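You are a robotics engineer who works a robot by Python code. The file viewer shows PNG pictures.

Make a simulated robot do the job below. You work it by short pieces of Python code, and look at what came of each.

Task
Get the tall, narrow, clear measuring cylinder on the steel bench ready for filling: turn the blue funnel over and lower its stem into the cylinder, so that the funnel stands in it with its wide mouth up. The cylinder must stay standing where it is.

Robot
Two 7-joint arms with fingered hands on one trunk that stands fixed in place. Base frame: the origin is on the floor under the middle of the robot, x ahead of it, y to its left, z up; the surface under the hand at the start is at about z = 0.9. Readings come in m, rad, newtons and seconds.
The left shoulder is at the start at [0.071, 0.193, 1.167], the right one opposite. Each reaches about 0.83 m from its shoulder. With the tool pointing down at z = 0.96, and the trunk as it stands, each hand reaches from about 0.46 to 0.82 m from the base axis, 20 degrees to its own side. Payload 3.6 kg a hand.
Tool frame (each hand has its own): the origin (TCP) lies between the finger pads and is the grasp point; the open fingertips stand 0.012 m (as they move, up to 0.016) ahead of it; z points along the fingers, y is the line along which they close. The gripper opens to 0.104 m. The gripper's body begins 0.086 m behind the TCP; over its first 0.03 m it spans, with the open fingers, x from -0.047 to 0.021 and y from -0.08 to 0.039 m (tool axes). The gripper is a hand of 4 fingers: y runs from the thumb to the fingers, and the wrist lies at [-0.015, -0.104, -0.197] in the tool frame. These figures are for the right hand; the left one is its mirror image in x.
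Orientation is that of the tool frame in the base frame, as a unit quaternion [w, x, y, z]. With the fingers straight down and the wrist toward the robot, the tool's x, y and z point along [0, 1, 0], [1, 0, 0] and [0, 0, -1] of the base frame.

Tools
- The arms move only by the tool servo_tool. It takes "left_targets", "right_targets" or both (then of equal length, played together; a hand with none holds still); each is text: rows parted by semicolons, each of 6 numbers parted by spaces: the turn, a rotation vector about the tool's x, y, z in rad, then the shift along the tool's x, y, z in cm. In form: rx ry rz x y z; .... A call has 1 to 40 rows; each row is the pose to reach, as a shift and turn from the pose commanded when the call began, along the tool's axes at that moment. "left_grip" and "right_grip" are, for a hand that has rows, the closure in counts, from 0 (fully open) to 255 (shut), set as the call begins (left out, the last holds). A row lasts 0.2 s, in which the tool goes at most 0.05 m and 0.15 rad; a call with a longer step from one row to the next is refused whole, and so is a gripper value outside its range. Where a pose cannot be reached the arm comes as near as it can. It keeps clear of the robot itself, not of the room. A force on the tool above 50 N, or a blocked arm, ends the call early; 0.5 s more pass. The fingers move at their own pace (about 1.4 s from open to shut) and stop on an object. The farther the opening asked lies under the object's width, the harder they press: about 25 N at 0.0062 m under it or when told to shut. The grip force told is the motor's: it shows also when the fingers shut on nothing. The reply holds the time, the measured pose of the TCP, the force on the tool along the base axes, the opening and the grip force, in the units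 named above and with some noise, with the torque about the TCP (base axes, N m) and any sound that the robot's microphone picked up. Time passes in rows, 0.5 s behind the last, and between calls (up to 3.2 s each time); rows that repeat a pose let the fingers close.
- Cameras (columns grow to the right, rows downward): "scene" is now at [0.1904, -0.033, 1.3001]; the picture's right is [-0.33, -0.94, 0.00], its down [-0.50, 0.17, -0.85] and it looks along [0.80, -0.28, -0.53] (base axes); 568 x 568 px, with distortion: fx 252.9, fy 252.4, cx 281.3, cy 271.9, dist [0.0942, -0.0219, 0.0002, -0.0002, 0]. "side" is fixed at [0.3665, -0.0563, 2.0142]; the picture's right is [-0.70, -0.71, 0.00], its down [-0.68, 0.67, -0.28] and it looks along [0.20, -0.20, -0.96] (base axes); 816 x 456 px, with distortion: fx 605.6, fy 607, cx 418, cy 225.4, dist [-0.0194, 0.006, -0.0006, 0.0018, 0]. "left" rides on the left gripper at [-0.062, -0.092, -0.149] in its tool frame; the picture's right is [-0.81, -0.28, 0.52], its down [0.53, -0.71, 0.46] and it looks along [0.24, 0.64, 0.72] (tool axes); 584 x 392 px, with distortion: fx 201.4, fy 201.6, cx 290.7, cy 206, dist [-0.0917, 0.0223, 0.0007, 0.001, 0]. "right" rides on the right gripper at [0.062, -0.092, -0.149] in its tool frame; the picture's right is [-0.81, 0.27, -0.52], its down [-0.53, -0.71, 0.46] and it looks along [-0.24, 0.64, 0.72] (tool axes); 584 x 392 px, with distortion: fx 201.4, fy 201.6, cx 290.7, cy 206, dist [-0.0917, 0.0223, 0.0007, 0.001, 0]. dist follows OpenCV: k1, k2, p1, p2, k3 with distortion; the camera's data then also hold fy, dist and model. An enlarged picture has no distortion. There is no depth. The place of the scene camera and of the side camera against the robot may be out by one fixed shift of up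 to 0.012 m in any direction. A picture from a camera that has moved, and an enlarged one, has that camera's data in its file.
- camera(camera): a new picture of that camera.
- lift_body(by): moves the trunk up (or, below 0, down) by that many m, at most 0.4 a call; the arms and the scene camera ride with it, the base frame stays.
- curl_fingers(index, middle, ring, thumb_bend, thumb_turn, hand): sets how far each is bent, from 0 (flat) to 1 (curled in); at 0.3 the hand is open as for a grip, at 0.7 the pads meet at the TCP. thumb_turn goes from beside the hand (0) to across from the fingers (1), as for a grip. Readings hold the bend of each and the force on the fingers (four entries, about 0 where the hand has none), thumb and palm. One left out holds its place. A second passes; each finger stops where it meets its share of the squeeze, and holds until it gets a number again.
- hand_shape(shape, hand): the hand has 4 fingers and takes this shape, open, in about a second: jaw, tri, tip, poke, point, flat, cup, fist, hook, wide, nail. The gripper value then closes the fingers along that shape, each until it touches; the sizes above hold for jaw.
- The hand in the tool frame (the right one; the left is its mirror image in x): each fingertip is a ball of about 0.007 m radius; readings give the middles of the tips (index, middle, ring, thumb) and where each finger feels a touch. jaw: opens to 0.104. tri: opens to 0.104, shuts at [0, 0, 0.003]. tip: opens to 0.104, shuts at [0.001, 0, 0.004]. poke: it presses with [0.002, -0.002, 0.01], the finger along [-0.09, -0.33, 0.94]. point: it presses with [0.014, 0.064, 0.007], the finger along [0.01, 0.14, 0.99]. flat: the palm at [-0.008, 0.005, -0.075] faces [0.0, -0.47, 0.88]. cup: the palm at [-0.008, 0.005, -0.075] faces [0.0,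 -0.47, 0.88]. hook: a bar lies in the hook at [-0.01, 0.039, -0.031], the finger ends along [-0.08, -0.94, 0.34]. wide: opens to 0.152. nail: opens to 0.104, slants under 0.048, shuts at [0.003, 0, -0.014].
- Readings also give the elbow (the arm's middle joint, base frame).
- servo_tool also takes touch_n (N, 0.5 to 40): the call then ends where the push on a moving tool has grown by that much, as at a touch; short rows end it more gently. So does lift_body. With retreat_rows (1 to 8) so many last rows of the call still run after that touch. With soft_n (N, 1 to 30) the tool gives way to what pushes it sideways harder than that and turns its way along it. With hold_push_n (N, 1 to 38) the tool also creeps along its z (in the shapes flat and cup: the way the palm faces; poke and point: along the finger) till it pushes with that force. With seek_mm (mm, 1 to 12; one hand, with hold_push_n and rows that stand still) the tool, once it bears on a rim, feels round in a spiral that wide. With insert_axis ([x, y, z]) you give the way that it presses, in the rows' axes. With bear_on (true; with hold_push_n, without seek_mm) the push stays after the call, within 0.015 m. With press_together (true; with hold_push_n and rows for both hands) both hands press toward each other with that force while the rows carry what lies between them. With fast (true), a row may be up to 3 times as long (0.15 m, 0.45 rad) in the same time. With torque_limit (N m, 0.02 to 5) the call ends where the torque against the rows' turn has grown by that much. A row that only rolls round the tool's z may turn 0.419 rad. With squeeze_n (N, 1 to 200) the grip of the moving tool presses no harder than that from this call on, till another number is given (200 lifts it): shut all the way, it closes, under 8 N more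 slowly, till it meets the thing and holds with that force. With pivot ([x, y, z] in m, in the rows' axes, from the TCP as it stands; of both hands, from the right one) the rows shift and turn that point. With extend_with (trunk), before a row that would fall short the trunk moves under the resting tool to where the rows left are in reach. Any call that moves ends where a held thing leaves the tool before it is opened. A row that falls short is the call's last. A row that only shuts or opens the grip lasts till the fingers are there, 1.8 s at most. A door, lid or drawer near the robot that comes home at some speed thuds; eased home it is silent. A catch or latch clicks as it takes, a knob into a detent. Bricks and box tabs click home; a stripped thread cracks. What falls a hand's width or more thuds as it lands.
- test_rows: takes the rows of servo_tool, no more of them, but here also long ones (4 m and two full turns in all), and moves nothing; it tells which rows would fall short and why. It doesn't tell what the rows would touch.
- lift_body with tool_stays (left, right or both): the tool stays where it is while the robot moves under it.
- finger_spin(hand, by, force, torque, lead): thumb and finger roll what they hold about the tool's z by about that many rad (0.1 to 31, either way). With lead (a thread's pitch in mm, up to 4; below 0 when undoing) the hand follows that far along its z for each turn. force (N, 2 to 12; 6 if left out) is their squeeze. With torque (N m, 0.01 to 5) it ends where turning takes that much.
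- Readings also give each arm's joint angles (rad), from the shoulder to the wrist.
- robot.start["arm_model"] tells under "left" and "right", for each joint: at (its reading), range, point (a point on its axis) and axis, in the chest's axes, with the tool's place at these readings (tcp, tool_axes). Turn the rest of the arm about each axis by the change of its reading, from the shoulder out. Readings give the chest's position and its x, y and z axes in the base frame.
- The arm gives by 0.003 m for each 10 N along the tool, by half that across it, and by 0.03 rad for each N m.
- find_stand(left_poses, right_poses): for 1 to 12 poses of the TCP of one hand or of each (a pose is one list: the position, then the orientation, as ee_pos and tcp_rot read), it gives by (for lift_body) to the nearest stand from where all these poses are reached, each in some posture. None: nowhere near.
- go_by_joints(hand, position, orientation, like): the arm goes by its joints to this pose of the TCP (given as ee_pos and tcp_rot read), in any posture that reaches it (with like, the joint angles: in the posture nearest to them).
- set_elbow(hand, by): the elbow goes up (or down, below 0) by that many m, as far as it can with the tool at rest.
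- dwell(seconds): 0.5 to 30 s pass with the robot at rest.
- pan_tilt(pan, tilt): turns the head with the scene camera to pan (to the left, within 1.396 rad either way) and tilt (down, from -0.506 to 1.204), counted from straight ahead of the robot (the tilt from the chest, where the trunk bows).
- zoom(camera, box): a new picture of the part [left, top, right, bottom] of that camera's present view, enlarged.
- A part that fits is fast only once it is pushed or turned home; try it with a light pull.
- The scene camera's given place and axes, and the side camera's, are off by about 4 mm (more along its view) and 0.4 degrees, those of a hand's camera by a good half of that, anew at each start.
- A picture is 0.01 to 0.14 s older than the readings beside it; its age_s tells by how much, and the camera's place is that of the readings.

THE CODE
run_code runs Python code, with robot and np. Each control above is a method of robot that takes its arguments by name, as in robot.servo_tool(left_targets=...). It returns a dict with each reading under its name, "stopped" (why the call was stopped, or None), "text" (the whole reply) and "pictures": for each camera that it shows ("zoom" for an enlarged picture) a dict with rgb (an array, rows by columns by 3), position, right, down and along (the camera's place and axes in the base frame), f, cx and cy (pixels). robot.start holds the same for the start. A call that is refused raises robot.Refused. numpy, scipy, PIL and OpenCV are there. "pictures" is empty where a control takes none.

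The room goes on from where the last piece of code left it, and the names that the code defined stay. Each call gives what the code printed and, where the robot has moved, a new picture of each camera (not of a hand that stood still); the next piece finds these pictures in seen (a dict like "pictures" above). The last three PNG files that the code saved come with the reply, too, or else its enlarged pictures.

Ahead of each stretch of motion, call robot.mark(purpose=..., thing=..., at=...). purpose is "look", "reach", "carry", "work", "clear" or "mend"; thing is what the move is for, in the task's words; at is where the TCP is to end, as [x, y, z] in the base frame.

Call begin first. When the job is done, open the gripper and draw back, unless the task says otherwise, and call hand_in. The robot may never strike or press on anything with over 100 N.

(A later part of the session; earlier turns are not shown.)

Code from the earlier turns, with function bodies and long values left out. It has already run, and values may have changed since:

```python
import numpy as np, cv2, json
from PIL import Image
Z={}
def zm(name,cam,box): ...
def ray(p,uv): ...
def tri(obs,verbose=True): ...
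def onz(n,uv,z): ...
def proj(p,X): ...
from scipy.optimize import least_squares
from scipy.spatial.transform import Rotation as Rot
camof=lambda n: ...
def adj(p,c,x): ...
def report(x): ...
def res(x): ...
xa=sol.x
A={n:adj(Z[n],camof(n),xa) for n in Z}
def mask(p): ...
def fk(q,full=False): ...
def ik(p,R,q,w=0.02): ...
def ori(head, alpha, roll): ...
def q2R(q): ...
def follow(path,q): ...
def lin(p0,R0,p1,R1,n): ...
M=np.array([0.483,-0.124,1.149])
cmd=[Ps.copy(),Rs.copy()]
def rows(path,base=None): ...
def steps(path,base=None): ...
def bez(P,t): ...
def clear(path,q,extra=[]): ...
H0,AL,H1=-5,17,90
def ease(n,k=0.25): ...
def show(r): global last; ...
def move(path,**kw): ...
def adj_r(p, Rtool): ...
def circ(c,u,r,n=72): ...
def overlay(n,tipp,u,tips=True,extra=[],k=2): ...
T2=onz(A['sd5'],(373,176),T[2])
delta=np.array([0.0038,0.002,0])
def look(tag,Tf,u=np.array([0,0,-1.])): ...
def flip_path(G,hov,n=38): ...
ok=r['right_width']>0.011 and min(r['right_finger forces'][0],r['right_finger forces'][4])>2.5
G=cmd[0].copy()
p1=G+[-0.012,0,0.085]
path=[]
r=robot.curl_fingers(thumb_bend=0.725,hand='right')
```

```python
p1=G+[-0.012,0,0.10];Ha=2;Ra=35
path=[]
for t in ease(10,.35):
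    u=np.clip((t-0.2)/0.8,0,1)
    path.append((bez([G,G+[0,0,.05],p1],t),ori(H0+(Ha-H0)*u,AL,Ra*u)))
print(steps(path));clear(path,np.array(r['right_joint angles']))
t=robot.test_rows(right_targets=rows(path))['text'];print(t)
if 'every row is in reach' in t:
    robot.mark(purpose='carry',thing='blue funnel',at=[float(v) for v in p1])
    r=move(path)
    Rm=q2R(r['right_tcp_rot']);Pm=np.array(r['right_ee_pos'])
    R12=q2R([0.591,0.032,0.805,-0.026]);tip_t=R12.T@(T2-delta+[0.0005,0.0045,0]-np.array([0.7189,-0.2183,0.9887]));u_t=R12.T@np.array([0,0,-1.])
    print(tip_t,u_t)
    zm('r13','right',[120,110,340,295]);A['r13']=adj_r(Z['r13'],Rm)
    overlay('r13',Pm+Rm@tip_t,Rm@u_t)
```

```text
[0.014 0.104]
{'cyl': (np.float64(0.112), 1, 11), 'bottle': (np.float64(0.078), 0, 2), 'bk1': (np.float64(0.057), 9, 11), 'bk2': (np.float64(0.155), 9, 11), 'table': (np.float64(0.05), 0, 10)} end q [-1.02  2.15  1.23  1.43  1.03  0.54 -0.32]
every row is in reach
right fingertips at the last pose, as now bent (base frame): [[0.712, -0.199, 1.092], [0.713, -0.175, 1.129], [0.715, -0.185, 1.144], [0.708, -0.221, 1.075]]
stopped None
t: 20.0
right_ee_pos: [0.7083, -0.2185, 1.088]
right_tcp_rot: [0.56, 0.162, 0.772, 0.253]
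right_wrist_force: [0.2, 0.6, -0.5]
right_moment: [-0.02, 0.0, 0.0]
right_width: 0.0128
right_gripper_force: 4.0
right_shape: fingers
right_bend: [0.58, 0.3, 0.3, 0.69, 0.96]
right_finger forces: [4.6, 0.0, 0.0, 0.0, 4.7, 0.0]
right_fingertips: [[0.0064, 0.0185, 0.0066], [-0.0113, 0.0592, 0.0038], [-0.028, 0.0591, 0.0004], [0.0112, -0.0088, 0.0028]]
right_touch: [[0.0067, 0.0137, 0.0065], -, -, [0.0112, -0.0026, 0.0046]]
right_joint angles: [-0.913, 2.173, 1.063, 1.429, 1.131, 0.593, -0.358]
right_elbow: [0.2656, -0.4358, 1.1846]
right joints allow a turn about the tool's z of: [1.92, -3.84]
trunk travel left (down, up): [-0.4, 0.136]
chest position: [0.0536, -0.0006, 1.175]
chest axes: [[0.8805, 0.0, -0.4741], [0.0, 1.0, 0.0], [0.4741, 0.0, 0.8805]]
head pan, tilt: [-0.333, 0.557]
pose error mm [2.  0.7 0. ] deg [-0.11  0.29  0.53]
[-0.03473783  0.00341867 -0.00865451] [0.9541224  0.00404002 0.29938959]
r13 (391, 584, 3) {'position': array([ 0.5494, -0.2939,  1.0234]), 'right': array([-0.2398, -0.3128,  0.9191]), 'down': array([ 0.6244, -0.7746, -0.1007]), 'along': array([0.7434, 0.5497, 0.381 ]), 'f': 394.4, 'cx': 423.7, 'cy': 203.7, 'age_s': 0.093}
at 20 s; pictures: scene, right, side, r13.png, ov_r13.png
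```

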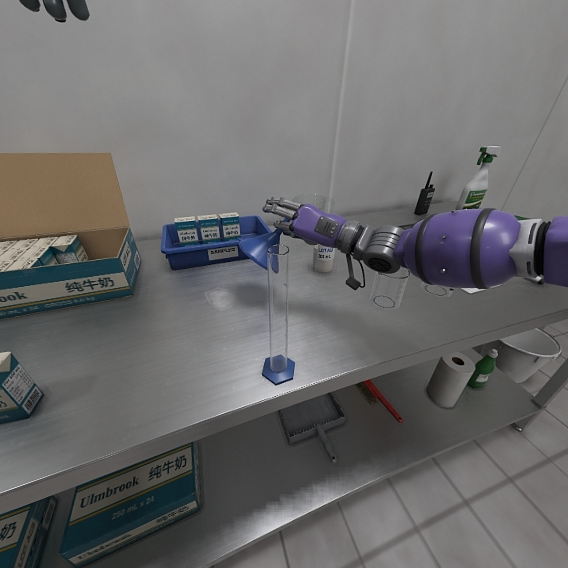

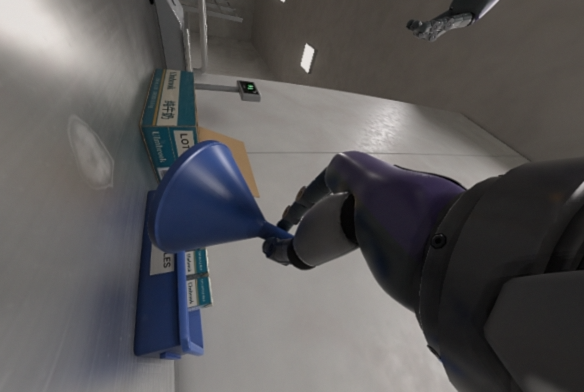

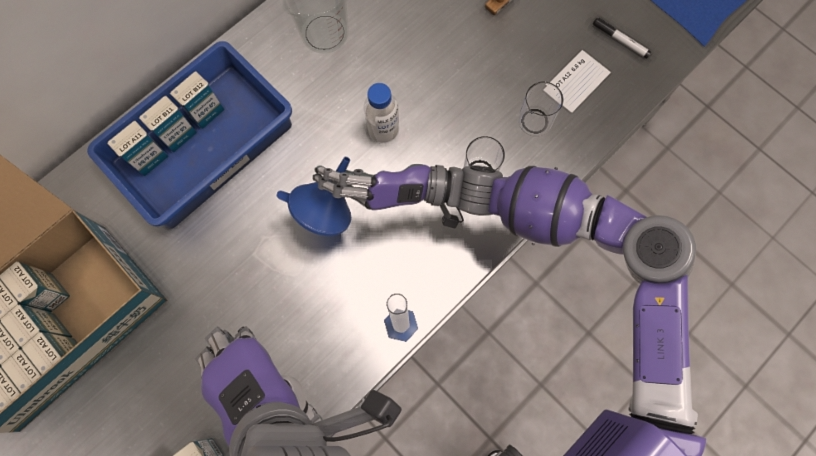

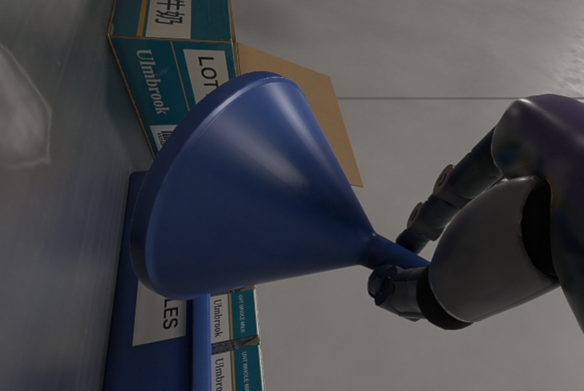

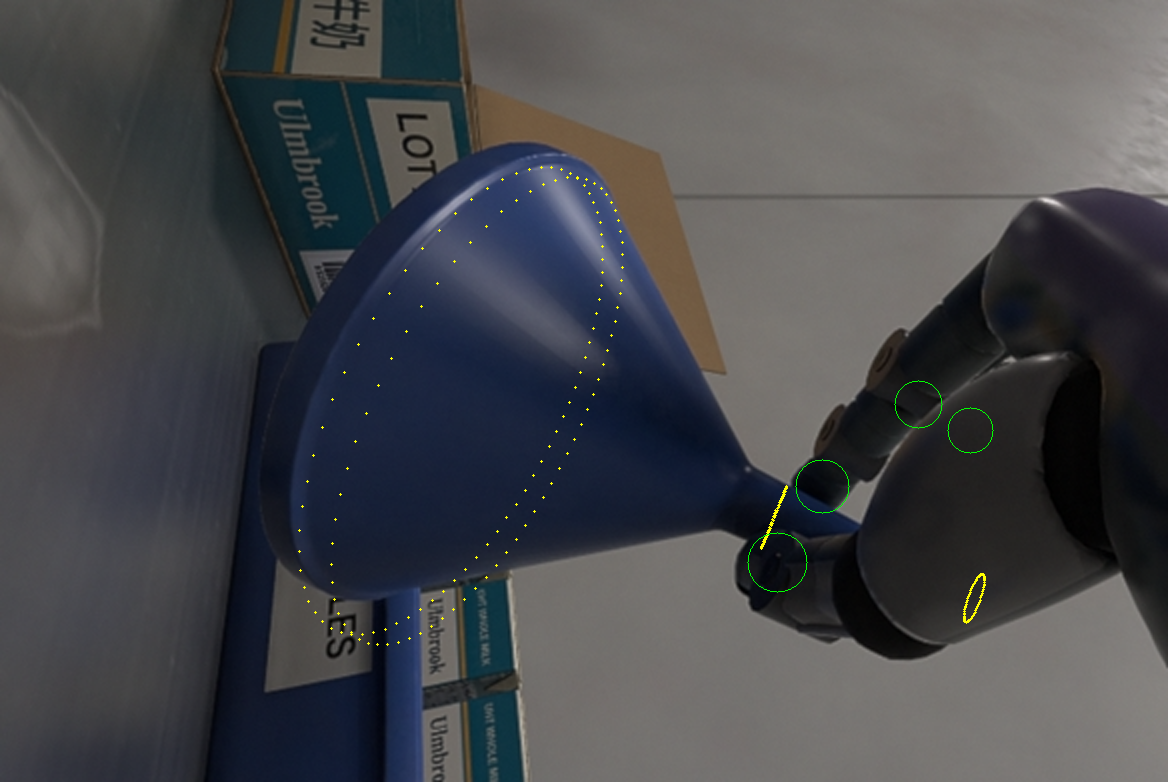

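```python
zm('r14','right',[120,110,340,295]);A['r14']=adj_r(Z['r14'],Rm)
d=np.abs(Z['r14']['rgb'].astype(int)-Z['r13']['rgb'].astype(int)).sum(2)
Image.fromarray(np.clip(d*2,0,255).astype(np.uint8)).save('diff.png')
zm('sd14','side',[270,145,390,245]);zm('sc14','scene',[225,185,325,285])
```

```text
r14 (391, 584, 3) {'position': array([ 0.5494, -0.2939,  1.0234]), 'right': array([-0.2398, -0.3128,  0.9191]), 'down': array([ 0.6244, -0.7746, -0.1007]), 'along': array([0.7434, 0.5497, 0.381 ]), 'f': 394.4, 'cx': 423.7, 'cy': 203.7, 'age_s': 0.093}
sd14 (453, 816, 3) {'position': array([ 0.3665, -0.0563,  2.0142]), 'right': array([-0.7019, -0.7123,  0.    ]), 'down': array([-0.6836,  0.6737, -0.2807]), 'along': array([ 0.1999, -0.197 , -0.9598]), 'f': 2741.5, 'cx': 807.1, 'cy': 363.8, 'age_s': 0.079}
sc14 (568, 568, 3) {'position': array([ 0.1905, -0.033 ,  1.2994]), 'right': array([-0.3271, -0.945 ,  0.    ]), 'down': array([-0.499 ,  0.1727, -0.8492]), 'along': array([ 0.8025, -0.2777, -0.5281]), 'f': 1442.7, 'cx': 319.3, 'cy': 492.3, 'age_s': 0.075}
at 20 s; pictures: diff.png, sd14.png, sc14.png
```

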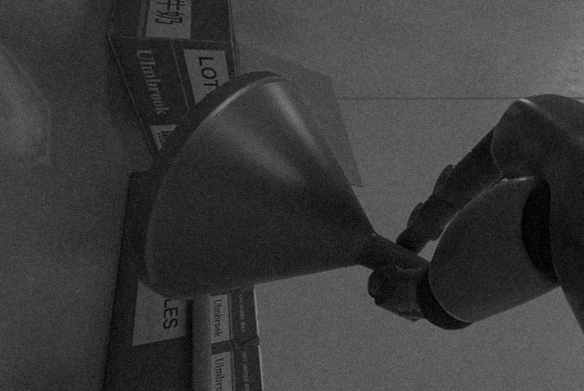

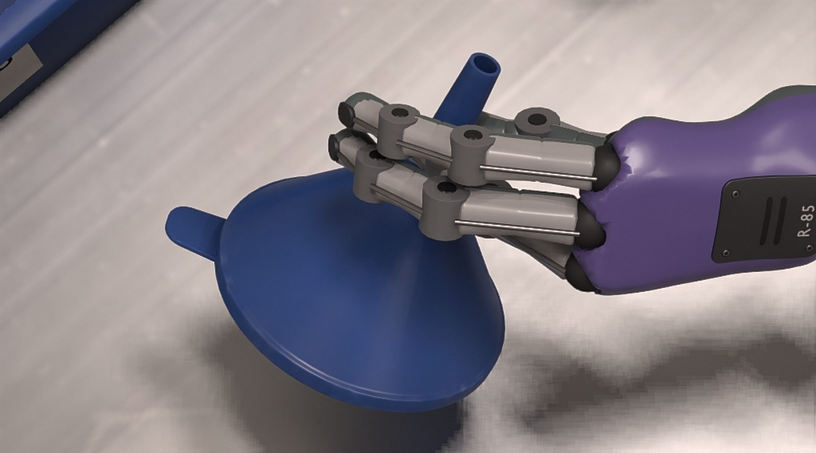

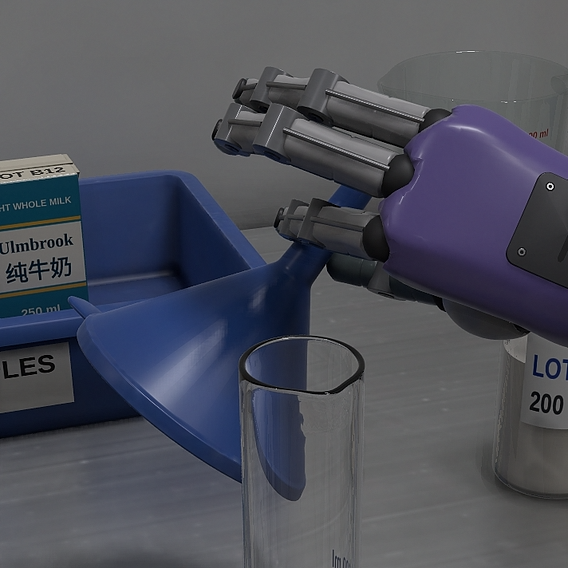

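```python
from scipy.spatial import ConvexHull
def blue(rgb):
    im=cv2.GaussianBlur(rgb,(0,0),0.8).astype(float)
    return (im[...,2]-0.5*(im[...,0]+im[...,1]))/(im.sum(2)/3+12)
def outline(p,tipp,u):
    # silhouette points of cone and stem with outward normals, in pixels
    out=[]
    for part in([(0.0082,0.052),(0.0578,0.119),(0.0578,0.1255)],[(0.0061,0),(0.008,0.052)]):
        Q=np.vstack([proj(p,circ(tipp+u*h,u,r_,90)) for r_,h in part]);out.append(Q[ConvexHull(Q).vertices])
    return out
def sdist(poly,Q):
    a=poly;b=np.roll(poly,-1,0);e=b-a;n=np.c_[e[:,1],-e[:,0]]/np.linalg.norm(e,axis=1)[:,None]
    return ((Q[:,None]-a[None])*n[None]).sum(2).max(1)
def edges(n,tipp,u,rad,thr=0.16):
    B=blue(Z[n]['rgb']);polys=outline(A[n],tipp,u);E=[]
    from scipy.ndimage import map_coordinates as mc
    for k,poly in enumerate(polys):
        for a,b in zip(poly,np.roll(poly,-1,0)):
            L=np.linalg.norm(b-a);nn=np.array([b[1]-a[1],a[0]-b[0]])/L
            for t in(np.arange(max(1,int(L/5)))+.5)/max(1,int(L/5)):
                c=a+(b-a)*t
                if sdist(polys[1-k],c[None])[0]<2:continue
                ss=np.arange(-rad,rad+.01,.5);P=c+ss[:,None]*nn
                if P.min()<1 or P[:,0].max()>B.shape[1]-2 or P[:,1].max()>B.shape[0]-2:continue
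                v=mc(B,[P[:,1],P[:,0]],order=1)
                if v[:3].mean()>0.3 and v[-3:].mean()<0.14:
                    h=(v[:3].mean()+v[-3:].mean())/2*0.85;i=np.argmax(v<h)
                    if i>0 and (v[i:]<h+.05).all():E.append(P[i-1]+(P[i]-P[i-1])*(v[i-1]-h)/(v[i-1]-v[i]))
    return np.array(E).reshape(-1,2)
def fitf(ns,tipp,u,rads=(25,14,8,5)):
    for rad in rads:
        E={n:edges(n,tipp,u,rad) for n in ns}
        a=np.cross(u,[.3,.5,.1]);a/=np.linalg.norm(a);b=np.cross(u,a)
        def mk(x):
            v=u+a*x[3]*10+b*x[4]*10;v/=np.linalg.norm(v);return tipp+0.07*u+x[:3]-0.07*v,v
        def f(x):
            t_,v=mk(x);r=[]
            for n in ns:
                if len(E[n]):
                    po=outline(A[n],t_,v);sc=((t_-A[n]['position'])@A[n]['along'])/A[n]['f']*1000
                    r+=list(np.minimum(sdist(po[0],E[n]),sdist(po[1],E[n]))*sc)
            return np.r_[r,x*30]
        so=least_squares(f,np.zeros(5),loss='soft_l1',f_scale=0.4,x_scale=1e-3,diff_step=None)
        tipp,u=mk(so.x)
    print({n:len(E[n]) for n in ns},'median res mm',np.round(np.median(np.abs(so.fun)),2))
    return tipp,u,E
def intool(tipp,u):
    R=q2R(last['right_tcp_rot']);P=np.array(last['right_ee_pos'])
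    print('tip(tool)',np.round(R.T@(tipp-P),4),'junction(tool)',np.round(R.T@(tipp+.052*u-P),4),'axis(tool)',np.round(R.T@u,3))
    return R.T@(tipp-P),R.T@u
def fixed(n):
    A[n]=adj(Z[n],camof(n),xa);A[n]['position']=A[n]['position']-delta
fixed('sd14');fixed('sc14')
tp_,u_,E=fitf(['r14'],Pm+Rm@(tip_t+u_t*0.010),Rm@u_t);intool(tp_,u_)
tp2,u2,E=fitf(['r14','sd14'],tp_,u_);tip_t,u_t=intool(tp2,u2)
r=robot.dwell(seconds=0.5);show(r)
zm('r15','right',[120,110,340,295]);A['r15']=adj_r(Z['r15'],q2R(r['right_tcp_rot']))
tp3,u3,E=fitf(['r15'],tp_,u_);intool(tp3,u3)
overlay('r14',tp_,u_);overlay('r15',tp_,u_);overlay('sd14',tp2,u2)
```

```text
{'r14': 92} median res mm 0.21
tip(tool) [-0.0246  0.0019 -0.0039] junction(tool) [0.0248 0.006  0.0119] axis(tool) [0.949 0.08  0.304]
{'r14': 78, 'sd14': 167} median res mm 0.36
tip(tool) [-0.0247 -0.0003 -0.0067] junction(tool) [0.0243 0.0044 0.01  ] axis(tool) [0.943 0.089 0.322]
stopped None
t: 20.5
right_ee_pos: [0.7084, -0.2184, 1.0876]
right_tcp_rot: [0.56, 0.161, 0.773, 0.252]
right_wrist_force: [-0.6, 0.1, -0.3]
right_mean force: [0.14, -0.1, -0.33]
right_moment: [-0.01, -0.02, 0.04]
right_width: 0.0128
right_gripper_force: 4.7
right_shape: fingers
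right_bend: [0.58, 0.3, 0.3, 0.69, 0.96]
right_finger forces: [4.4, 0.0, 0.0, 0.0, 4.7, 0.0]
right_fingertips: [[0.0064, 0.0185, 0.0066], [-0.0113, 0.0592, 0.0038], [-0.028, 0.0591, 0.0004], [0.0112, -0.0088, 0.0028]]
right_touch: [[0.0075, 0.0134, 0.0059], -, -, [0.0103, -0.0031, 0.004]]
right_joint angles: [-0.915, 2.175, 1.063, 1.429, 1.131, 0.592, -0.358]
right_elbow: [0.2656, -0.4358, 1.1846]
trunk travel left (down, up): [-0.4, 0.136]
chest position: [0.0537, -0.0006, 1.175]
chest axes: [[0.8804, 0.0, -0.4741], [0.0, 1.0, 0.0], [0.4741, 0.0, 0.8804]]
head pan, tilt: [-0.333, 0.557]
r15 (391, 584, 3) {'position': array([ 0.5495, -0.2938,  1.0231]), 'right': array([-0.2397, -0.3122,  0.9193]), 'down': array([ 0.6243, -0.7747, -0.1003]), 'along': array([0.7435, 0.5498, 0.3806]), 'f': 394.4, 'cx': 423.7, 'cy': 203.7, 'age_s': 0.101}
{'r15': 89} median res mm 0.17
tip(tool) [-0.0245  0.002  -0.0046] junction(tool) [0.0246 0.0061 0.0121] axis(tool) [0.944 0.079 0.321]
at 20 s; pictures: scene, side, ov_r14.png, ov_r15.png, ov_sd14.png
```

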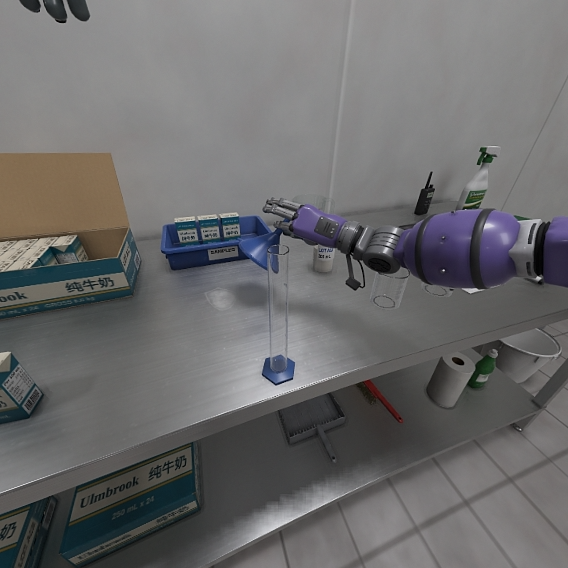

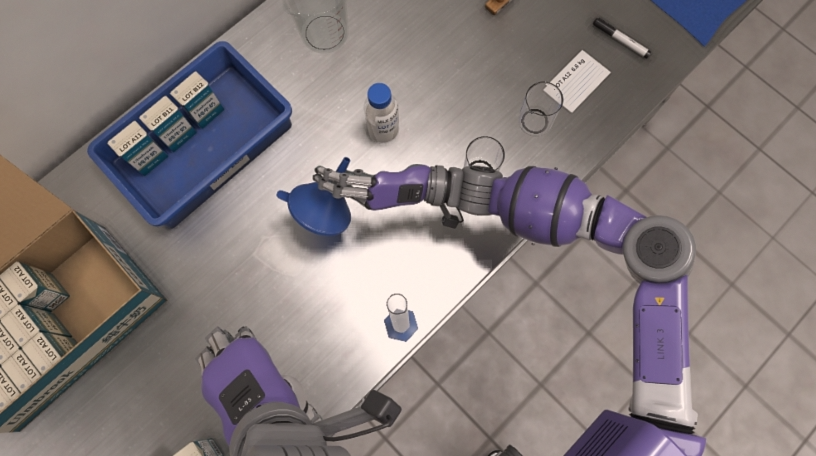

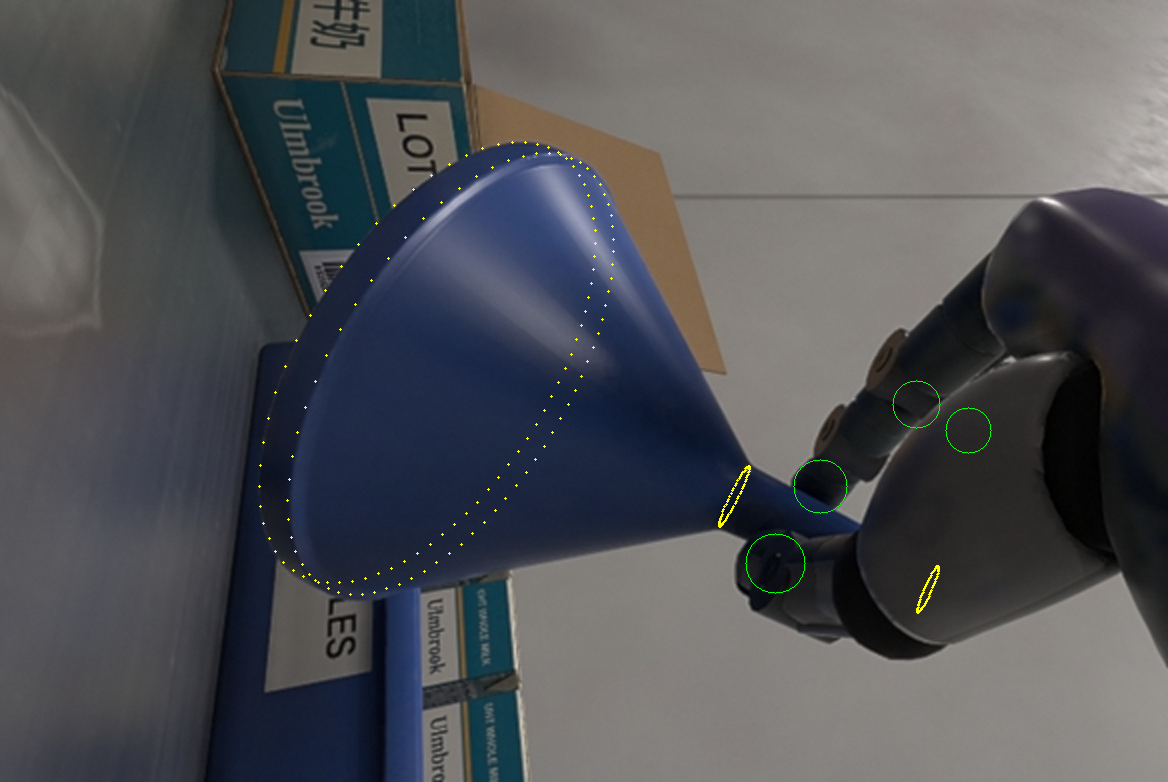

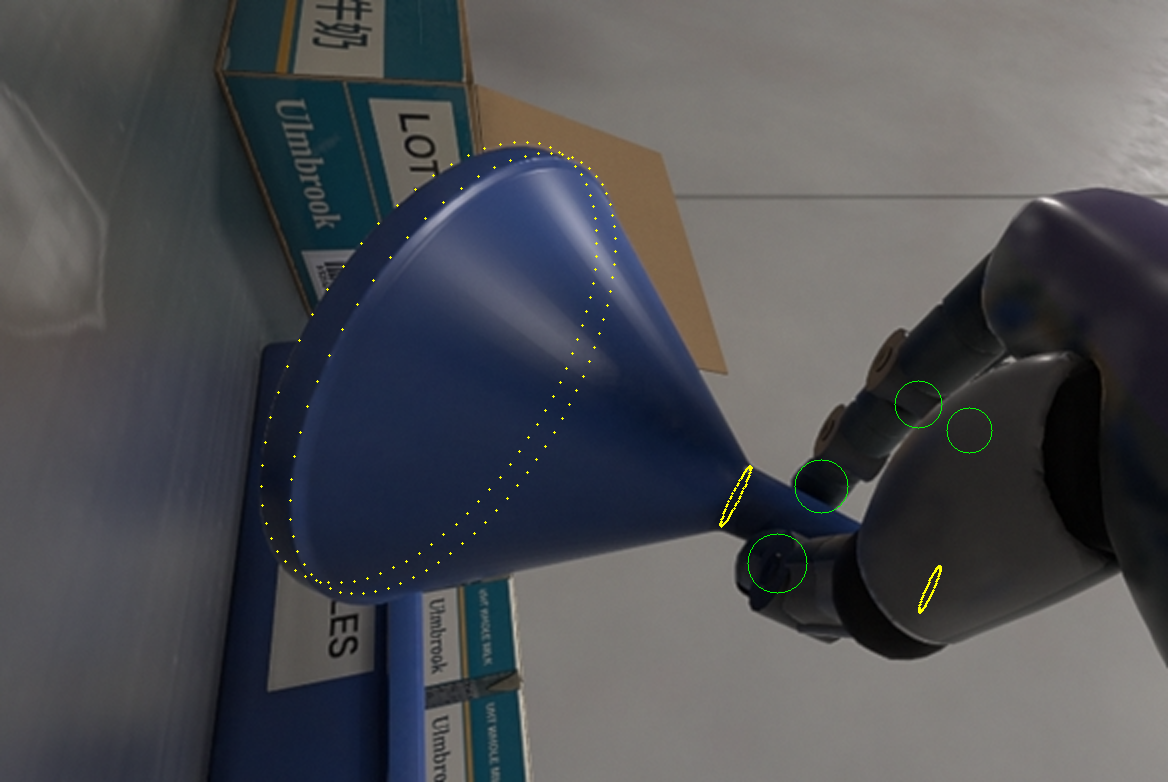

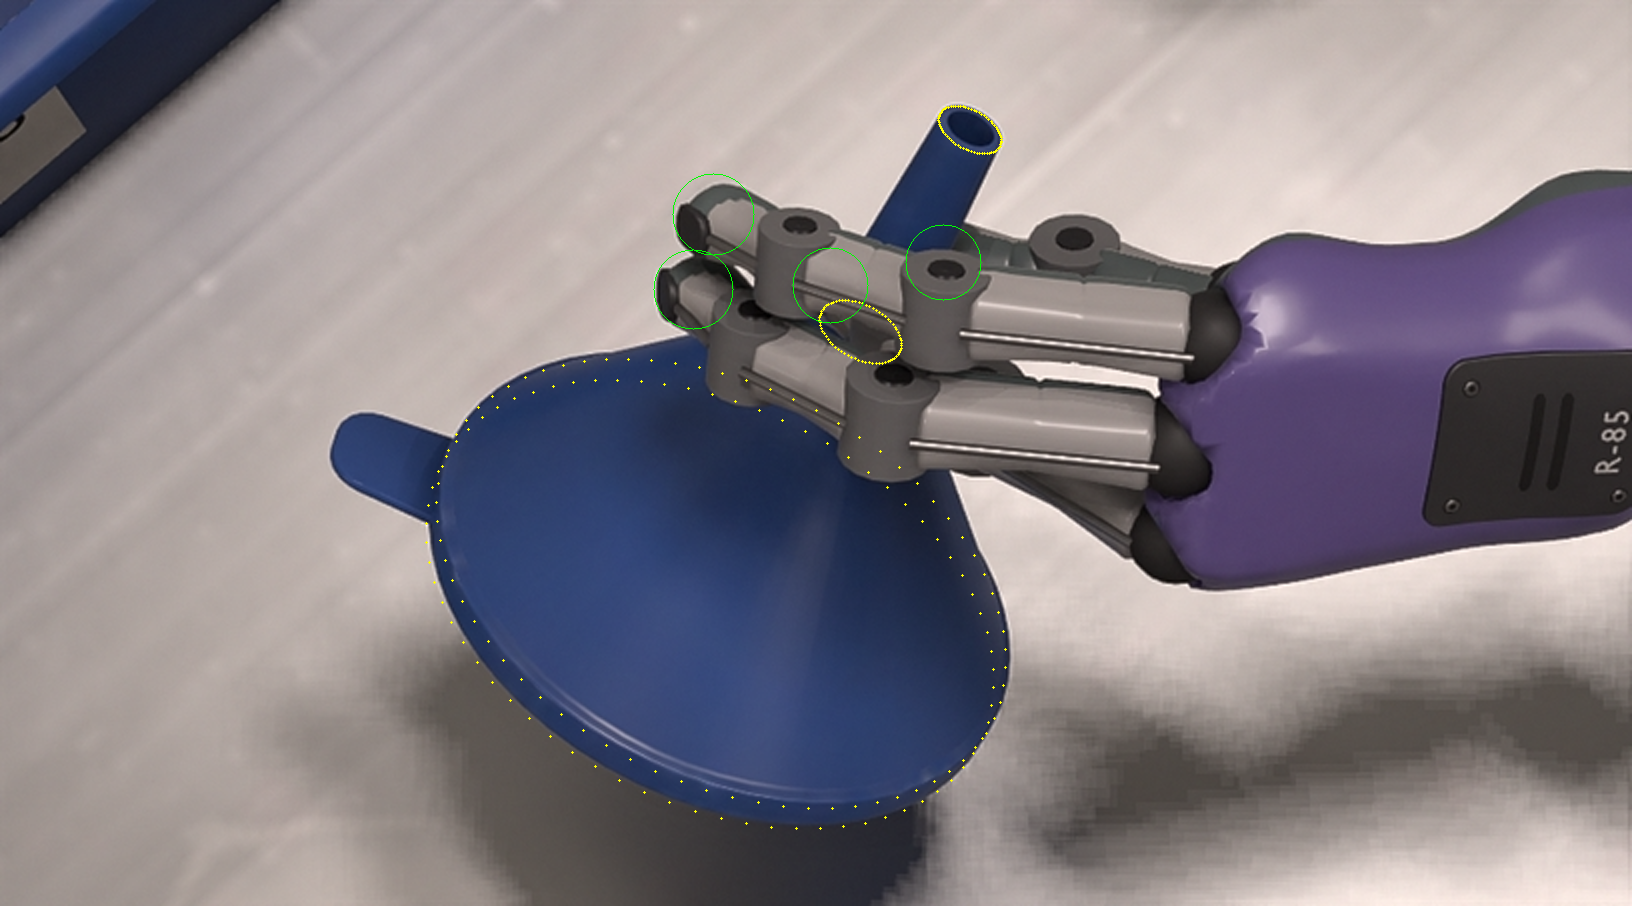

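```python
tip_t,u_t=intool(tp3,u3)
def frameF(u_t,a):
    e1=u_t/np.linalg.norm(u_t);e3=np.cross(e1,a);e3/=np.linalg.norm(e3);return np.c_[e1,np.cross(e3,e1),e3]
B=np.array([[0,0,-1],[0,1,0],[1,0,0]],float).T
def oriF(head,roll,F):
    return Rot.from_euler('z',head,degrees=True).as_matrix()@Rot.from_euler('x',roll,degrees=True).as_matrix()@B@F.T
def angles(R,F):
    W=R@F@B.T;return Rot.from_matrix(W).as_euler('ZYX',degrees=True)  # heading, pitch, roll
def oriF3(e,F):return Rot.from_euler('ZYX',e,degrees=True).as_matrix()@B@F.T
a_t=np.array([-0.19,0.975,0.125]);F=frameF(u_t,a_t)
e0=angles(cmd[1],F);print(e0)
p0=cmd[0].copy();p2=np.array([0.635,-0.20,1.235]);e2=np.array([42,0,112])
path=[]
for t in ease(14,.3):
    e=e0+(e2-e0)*t;e[1]=e0[1]*max(0,1-3*t)
    path.append((bez([p0,p0+[-.01,0,.10],p2],t),oriF3(e,F)))
print(steps(path));qn=clear(path,np.array(last['right_joint angles']))
hov=M-delta+[0,0,0.05]
rest=[(bez([p2,p2+[-.09,.03,.02],hov],t),oriF3(e2+(np.array([100,0,180])-e2)*t,F)) for t in ease(16,.3)]
print(steps(rest,path[-1]));clear(rest,qn)
t=robot.test_rows(right_targets=rows(path+rest))['text'];print(t)
if 'every row is in reach' in t:
    robot.mark(purpose='carry',thing='blue funnel',at=[float(v) for v in p2])
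    r=move(path)
    Rm=q2R(r['right_tcp_rot']);Pm=np.array(r['right_ee_pos'])
    zm('r16','right',[120,110,340,295]);A['r16']=adj_r(Z['r16'],Rm)
    overlay('r16',Pm+Rm@tip_t,Rm@u_t)
```

```text
tip(tool) [-0.0245  0.002  -0.0046] junction(tool) [0.0246 0.0061 0.0121] axis(tool) [0.944 0.079 0.321]
[-7.01199158  5.12860288 39.29123965]
[0.016 0.14 ]
{'cyl': (np.float64(0.096), 13, 10), 'bottle': (np.float64(0.091), 0, 2), 'bk1': (np.float64(0.024), 5, 11), 'bk2': (np.float64(0.124), 5, 11), 'table': (np.float64(0.092), 0, 10)} end q [-0.96  2.22  1.11  1.42  1.5   1.25  0.67]
[0.014 0.124]
{'cyl': (np.float64(0.016), 15, 7), 'bottle': (np.float64(0.17), 0, 11), 'bk1': (np.float64(0.065), 0, 11), 'bk2': (np.float64(0.171), 0, 17), 'table': (np.float64(0.124), 1, 11)} end q [-0.56  1.84  0.79  2.16  1.37  0.62  1.87]
every row is in reach
right fingertips at the last pose, as now bent (base frame): [[0.498, -0.122, 1.209], [0.54, -0.119, 1.195], [0.541, -0.117, 1.178], [0.471, -0.127, 1.211]]
stopped None
t: 23.7
right_ee_pos: [0.6371, -0.1977, 1.2355]
right_tcp_rot: [0.132, 0.244, 0.563, 0.779]
right_wrist_force: [0.2, -0.8, -0.3]
right_moment: [0.03, -0.03, -0.03]
right_width: 0.0128
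right_gripper_force: 4.7
right_shape: fingers
right_bend: [0.58, 0.3, 0.3, 0.69, 0.96]
right_finger forces: [4.6, 0.0, 0.0, 0.0, 5.0, 0.1]
right_fingertips: [[0.0064, 0.0185, 0.0066], [-0.0113, 0.0592, 0.0038], [-0.028, 0.0591, 0.0004], [0.0112, -0.0088, 0.0028]]
right_touch: [[0.007, 0.0126, 0.0056], -, -, [0.0106, -0.0038, 0.0039]]
right_joint angles: [-0.897, 2.243, 1.009, 1.417, 1.546, 1.295, 0.675]
right_elbow: [0.2844, -0.4219, 1.1902]
right joints allow a turn about the tool's z of: [4.189, -6.283]
trunk travel left (down, up): [-0.4, 0.136]
chest position: [0.0535, -0.0005, 1.1755]
chest axes: [[0.8808, 0.0, -0.4735], [0.0, 1.0, -0.0001], [0.4735, 0.0001, 0.8808]]
head pan, tilt: [-0.333, 0.557]
pose error mm [2.1 2.3 0.5] deg [-0.38  0.19  0.38]
r16 (391, 584, 3) {'position': array([ 0.4996, -0.2592,  1.1248]), 'right': array([ 0.4316, -0.9003, -0.0564]), 'down': array([ 0.6412,  0.3501, -0.6828]), 'along': array([0.6344, 0.2586, 0.7285]), 'f': 394.4, 'cx': 423.7, 'cy': 203.7, 'age_s': 0.077}
at 24 s; pictures: scene, right, side, r16.png, ov_r16.png
```

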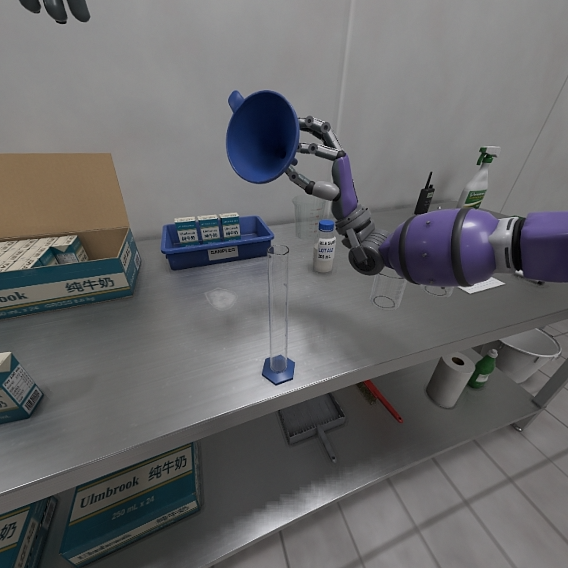

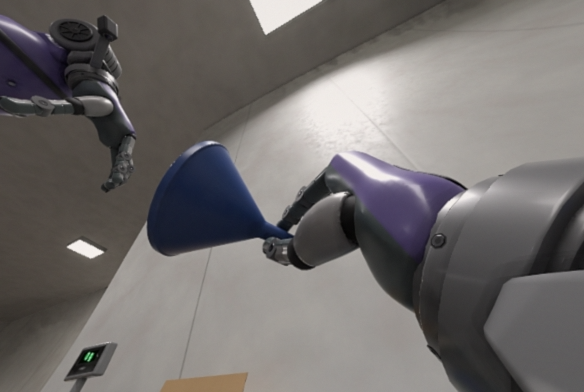

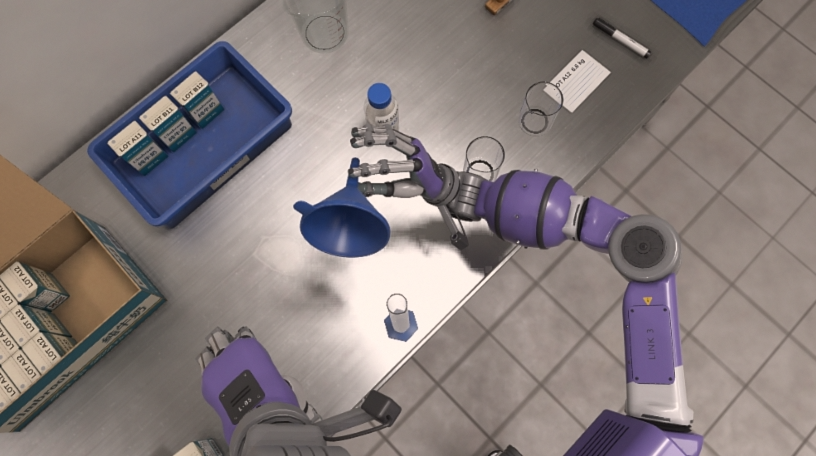

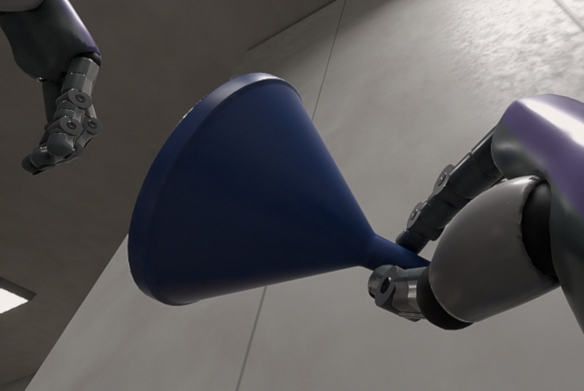

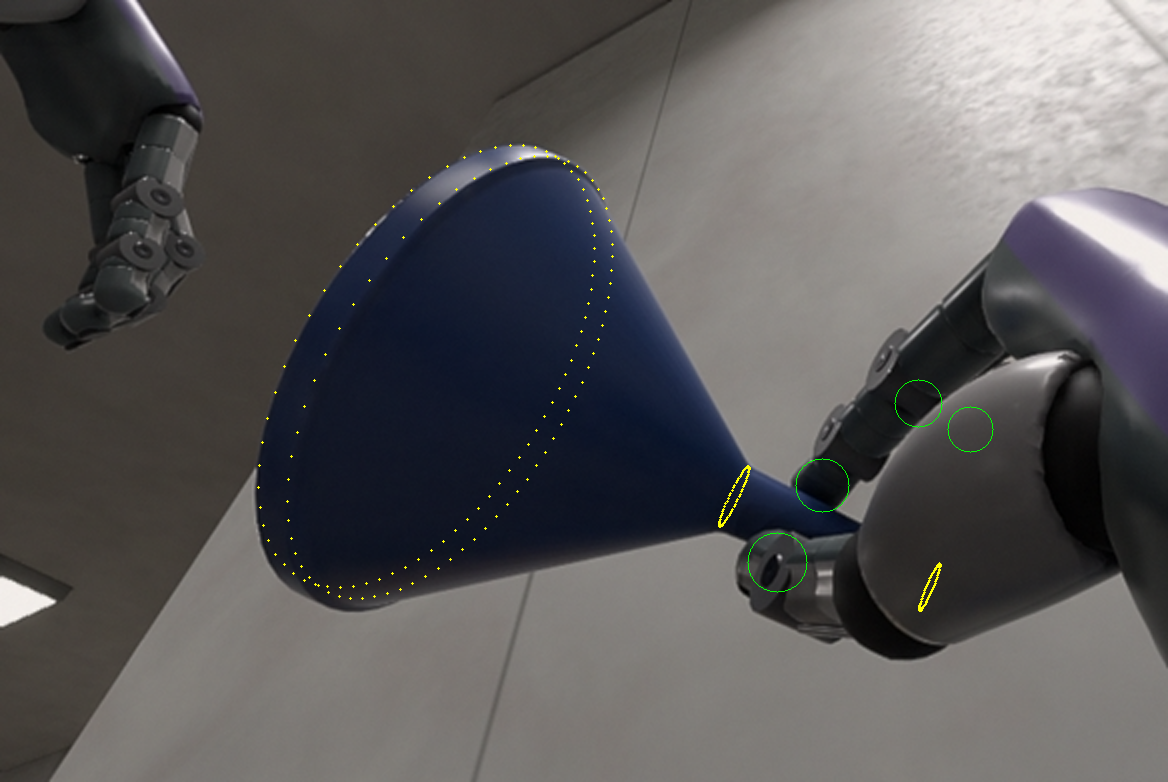

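```python
zm('sd16','side',[280,140,410,270]);zm('sc16','scene',[215,80,335,200]);fixed('sd16');fixed('sc16')
tp_,u_,E=fitf(['r16'],Pm+Rm@tip_t,Rm@u_t);intool(tp_,u_)
tp2,u2,E=fitf(['r16','sd16','sc16'],tp_,u_);tt,ut=intool(tp2,u2)
overlay('sd16',tp2,u2);overlay('sc16',tp2,u2);overlay('r16',tp2,u2)
```

```text
sd16 (453, 816, 3) {'position': array([ 0.3665, -0.0563,  2.0142]), 'right': array([-0.7019, -0.7123,  0.    ]), 'down': array([-0.6836,  0.6737, -0.2807]), 'along': array([ 0.1999, -0.197 , -0.9598]), 'f': 2109.1, 'cx': 662.7, 'cy': 297.2, 'age_s': 0.096}
sc16 (568, 568, 3) {'position': array([ 0.1903, -0.0329,  1.3   ]), 'right': array([-0.3271, -0.945 ,  0.    ]), 'down': array([-0.499 ,  0.1727, -0.8492]), 'along': array([ 0.8025, -0.2778, -0.528 ]), 'f': 1211.5, 'cx': 313.4, 'cy': 895.5, 'age_s': 0.092}
{'r16': 95} median res mm 0.23
tip(tool) [-0.024   0.0048  0.0001] junction(tool) [0.0258 0.0076 0.0149] axis(tool) [0.957 0.055 0.284]
{'r16': 48, 'sd16': 156, 'sc16': 198} median res mm 0.27
tip(tool) [-0.0252  0.0013 -0.0082] junction(tool) [0.0241 0.0051 0.0081] axis(tool) [0.947 0.073 0.313]
at 24 s; pictures: ov_sd16.png, ov_sc16.png, ov_r16.png
```

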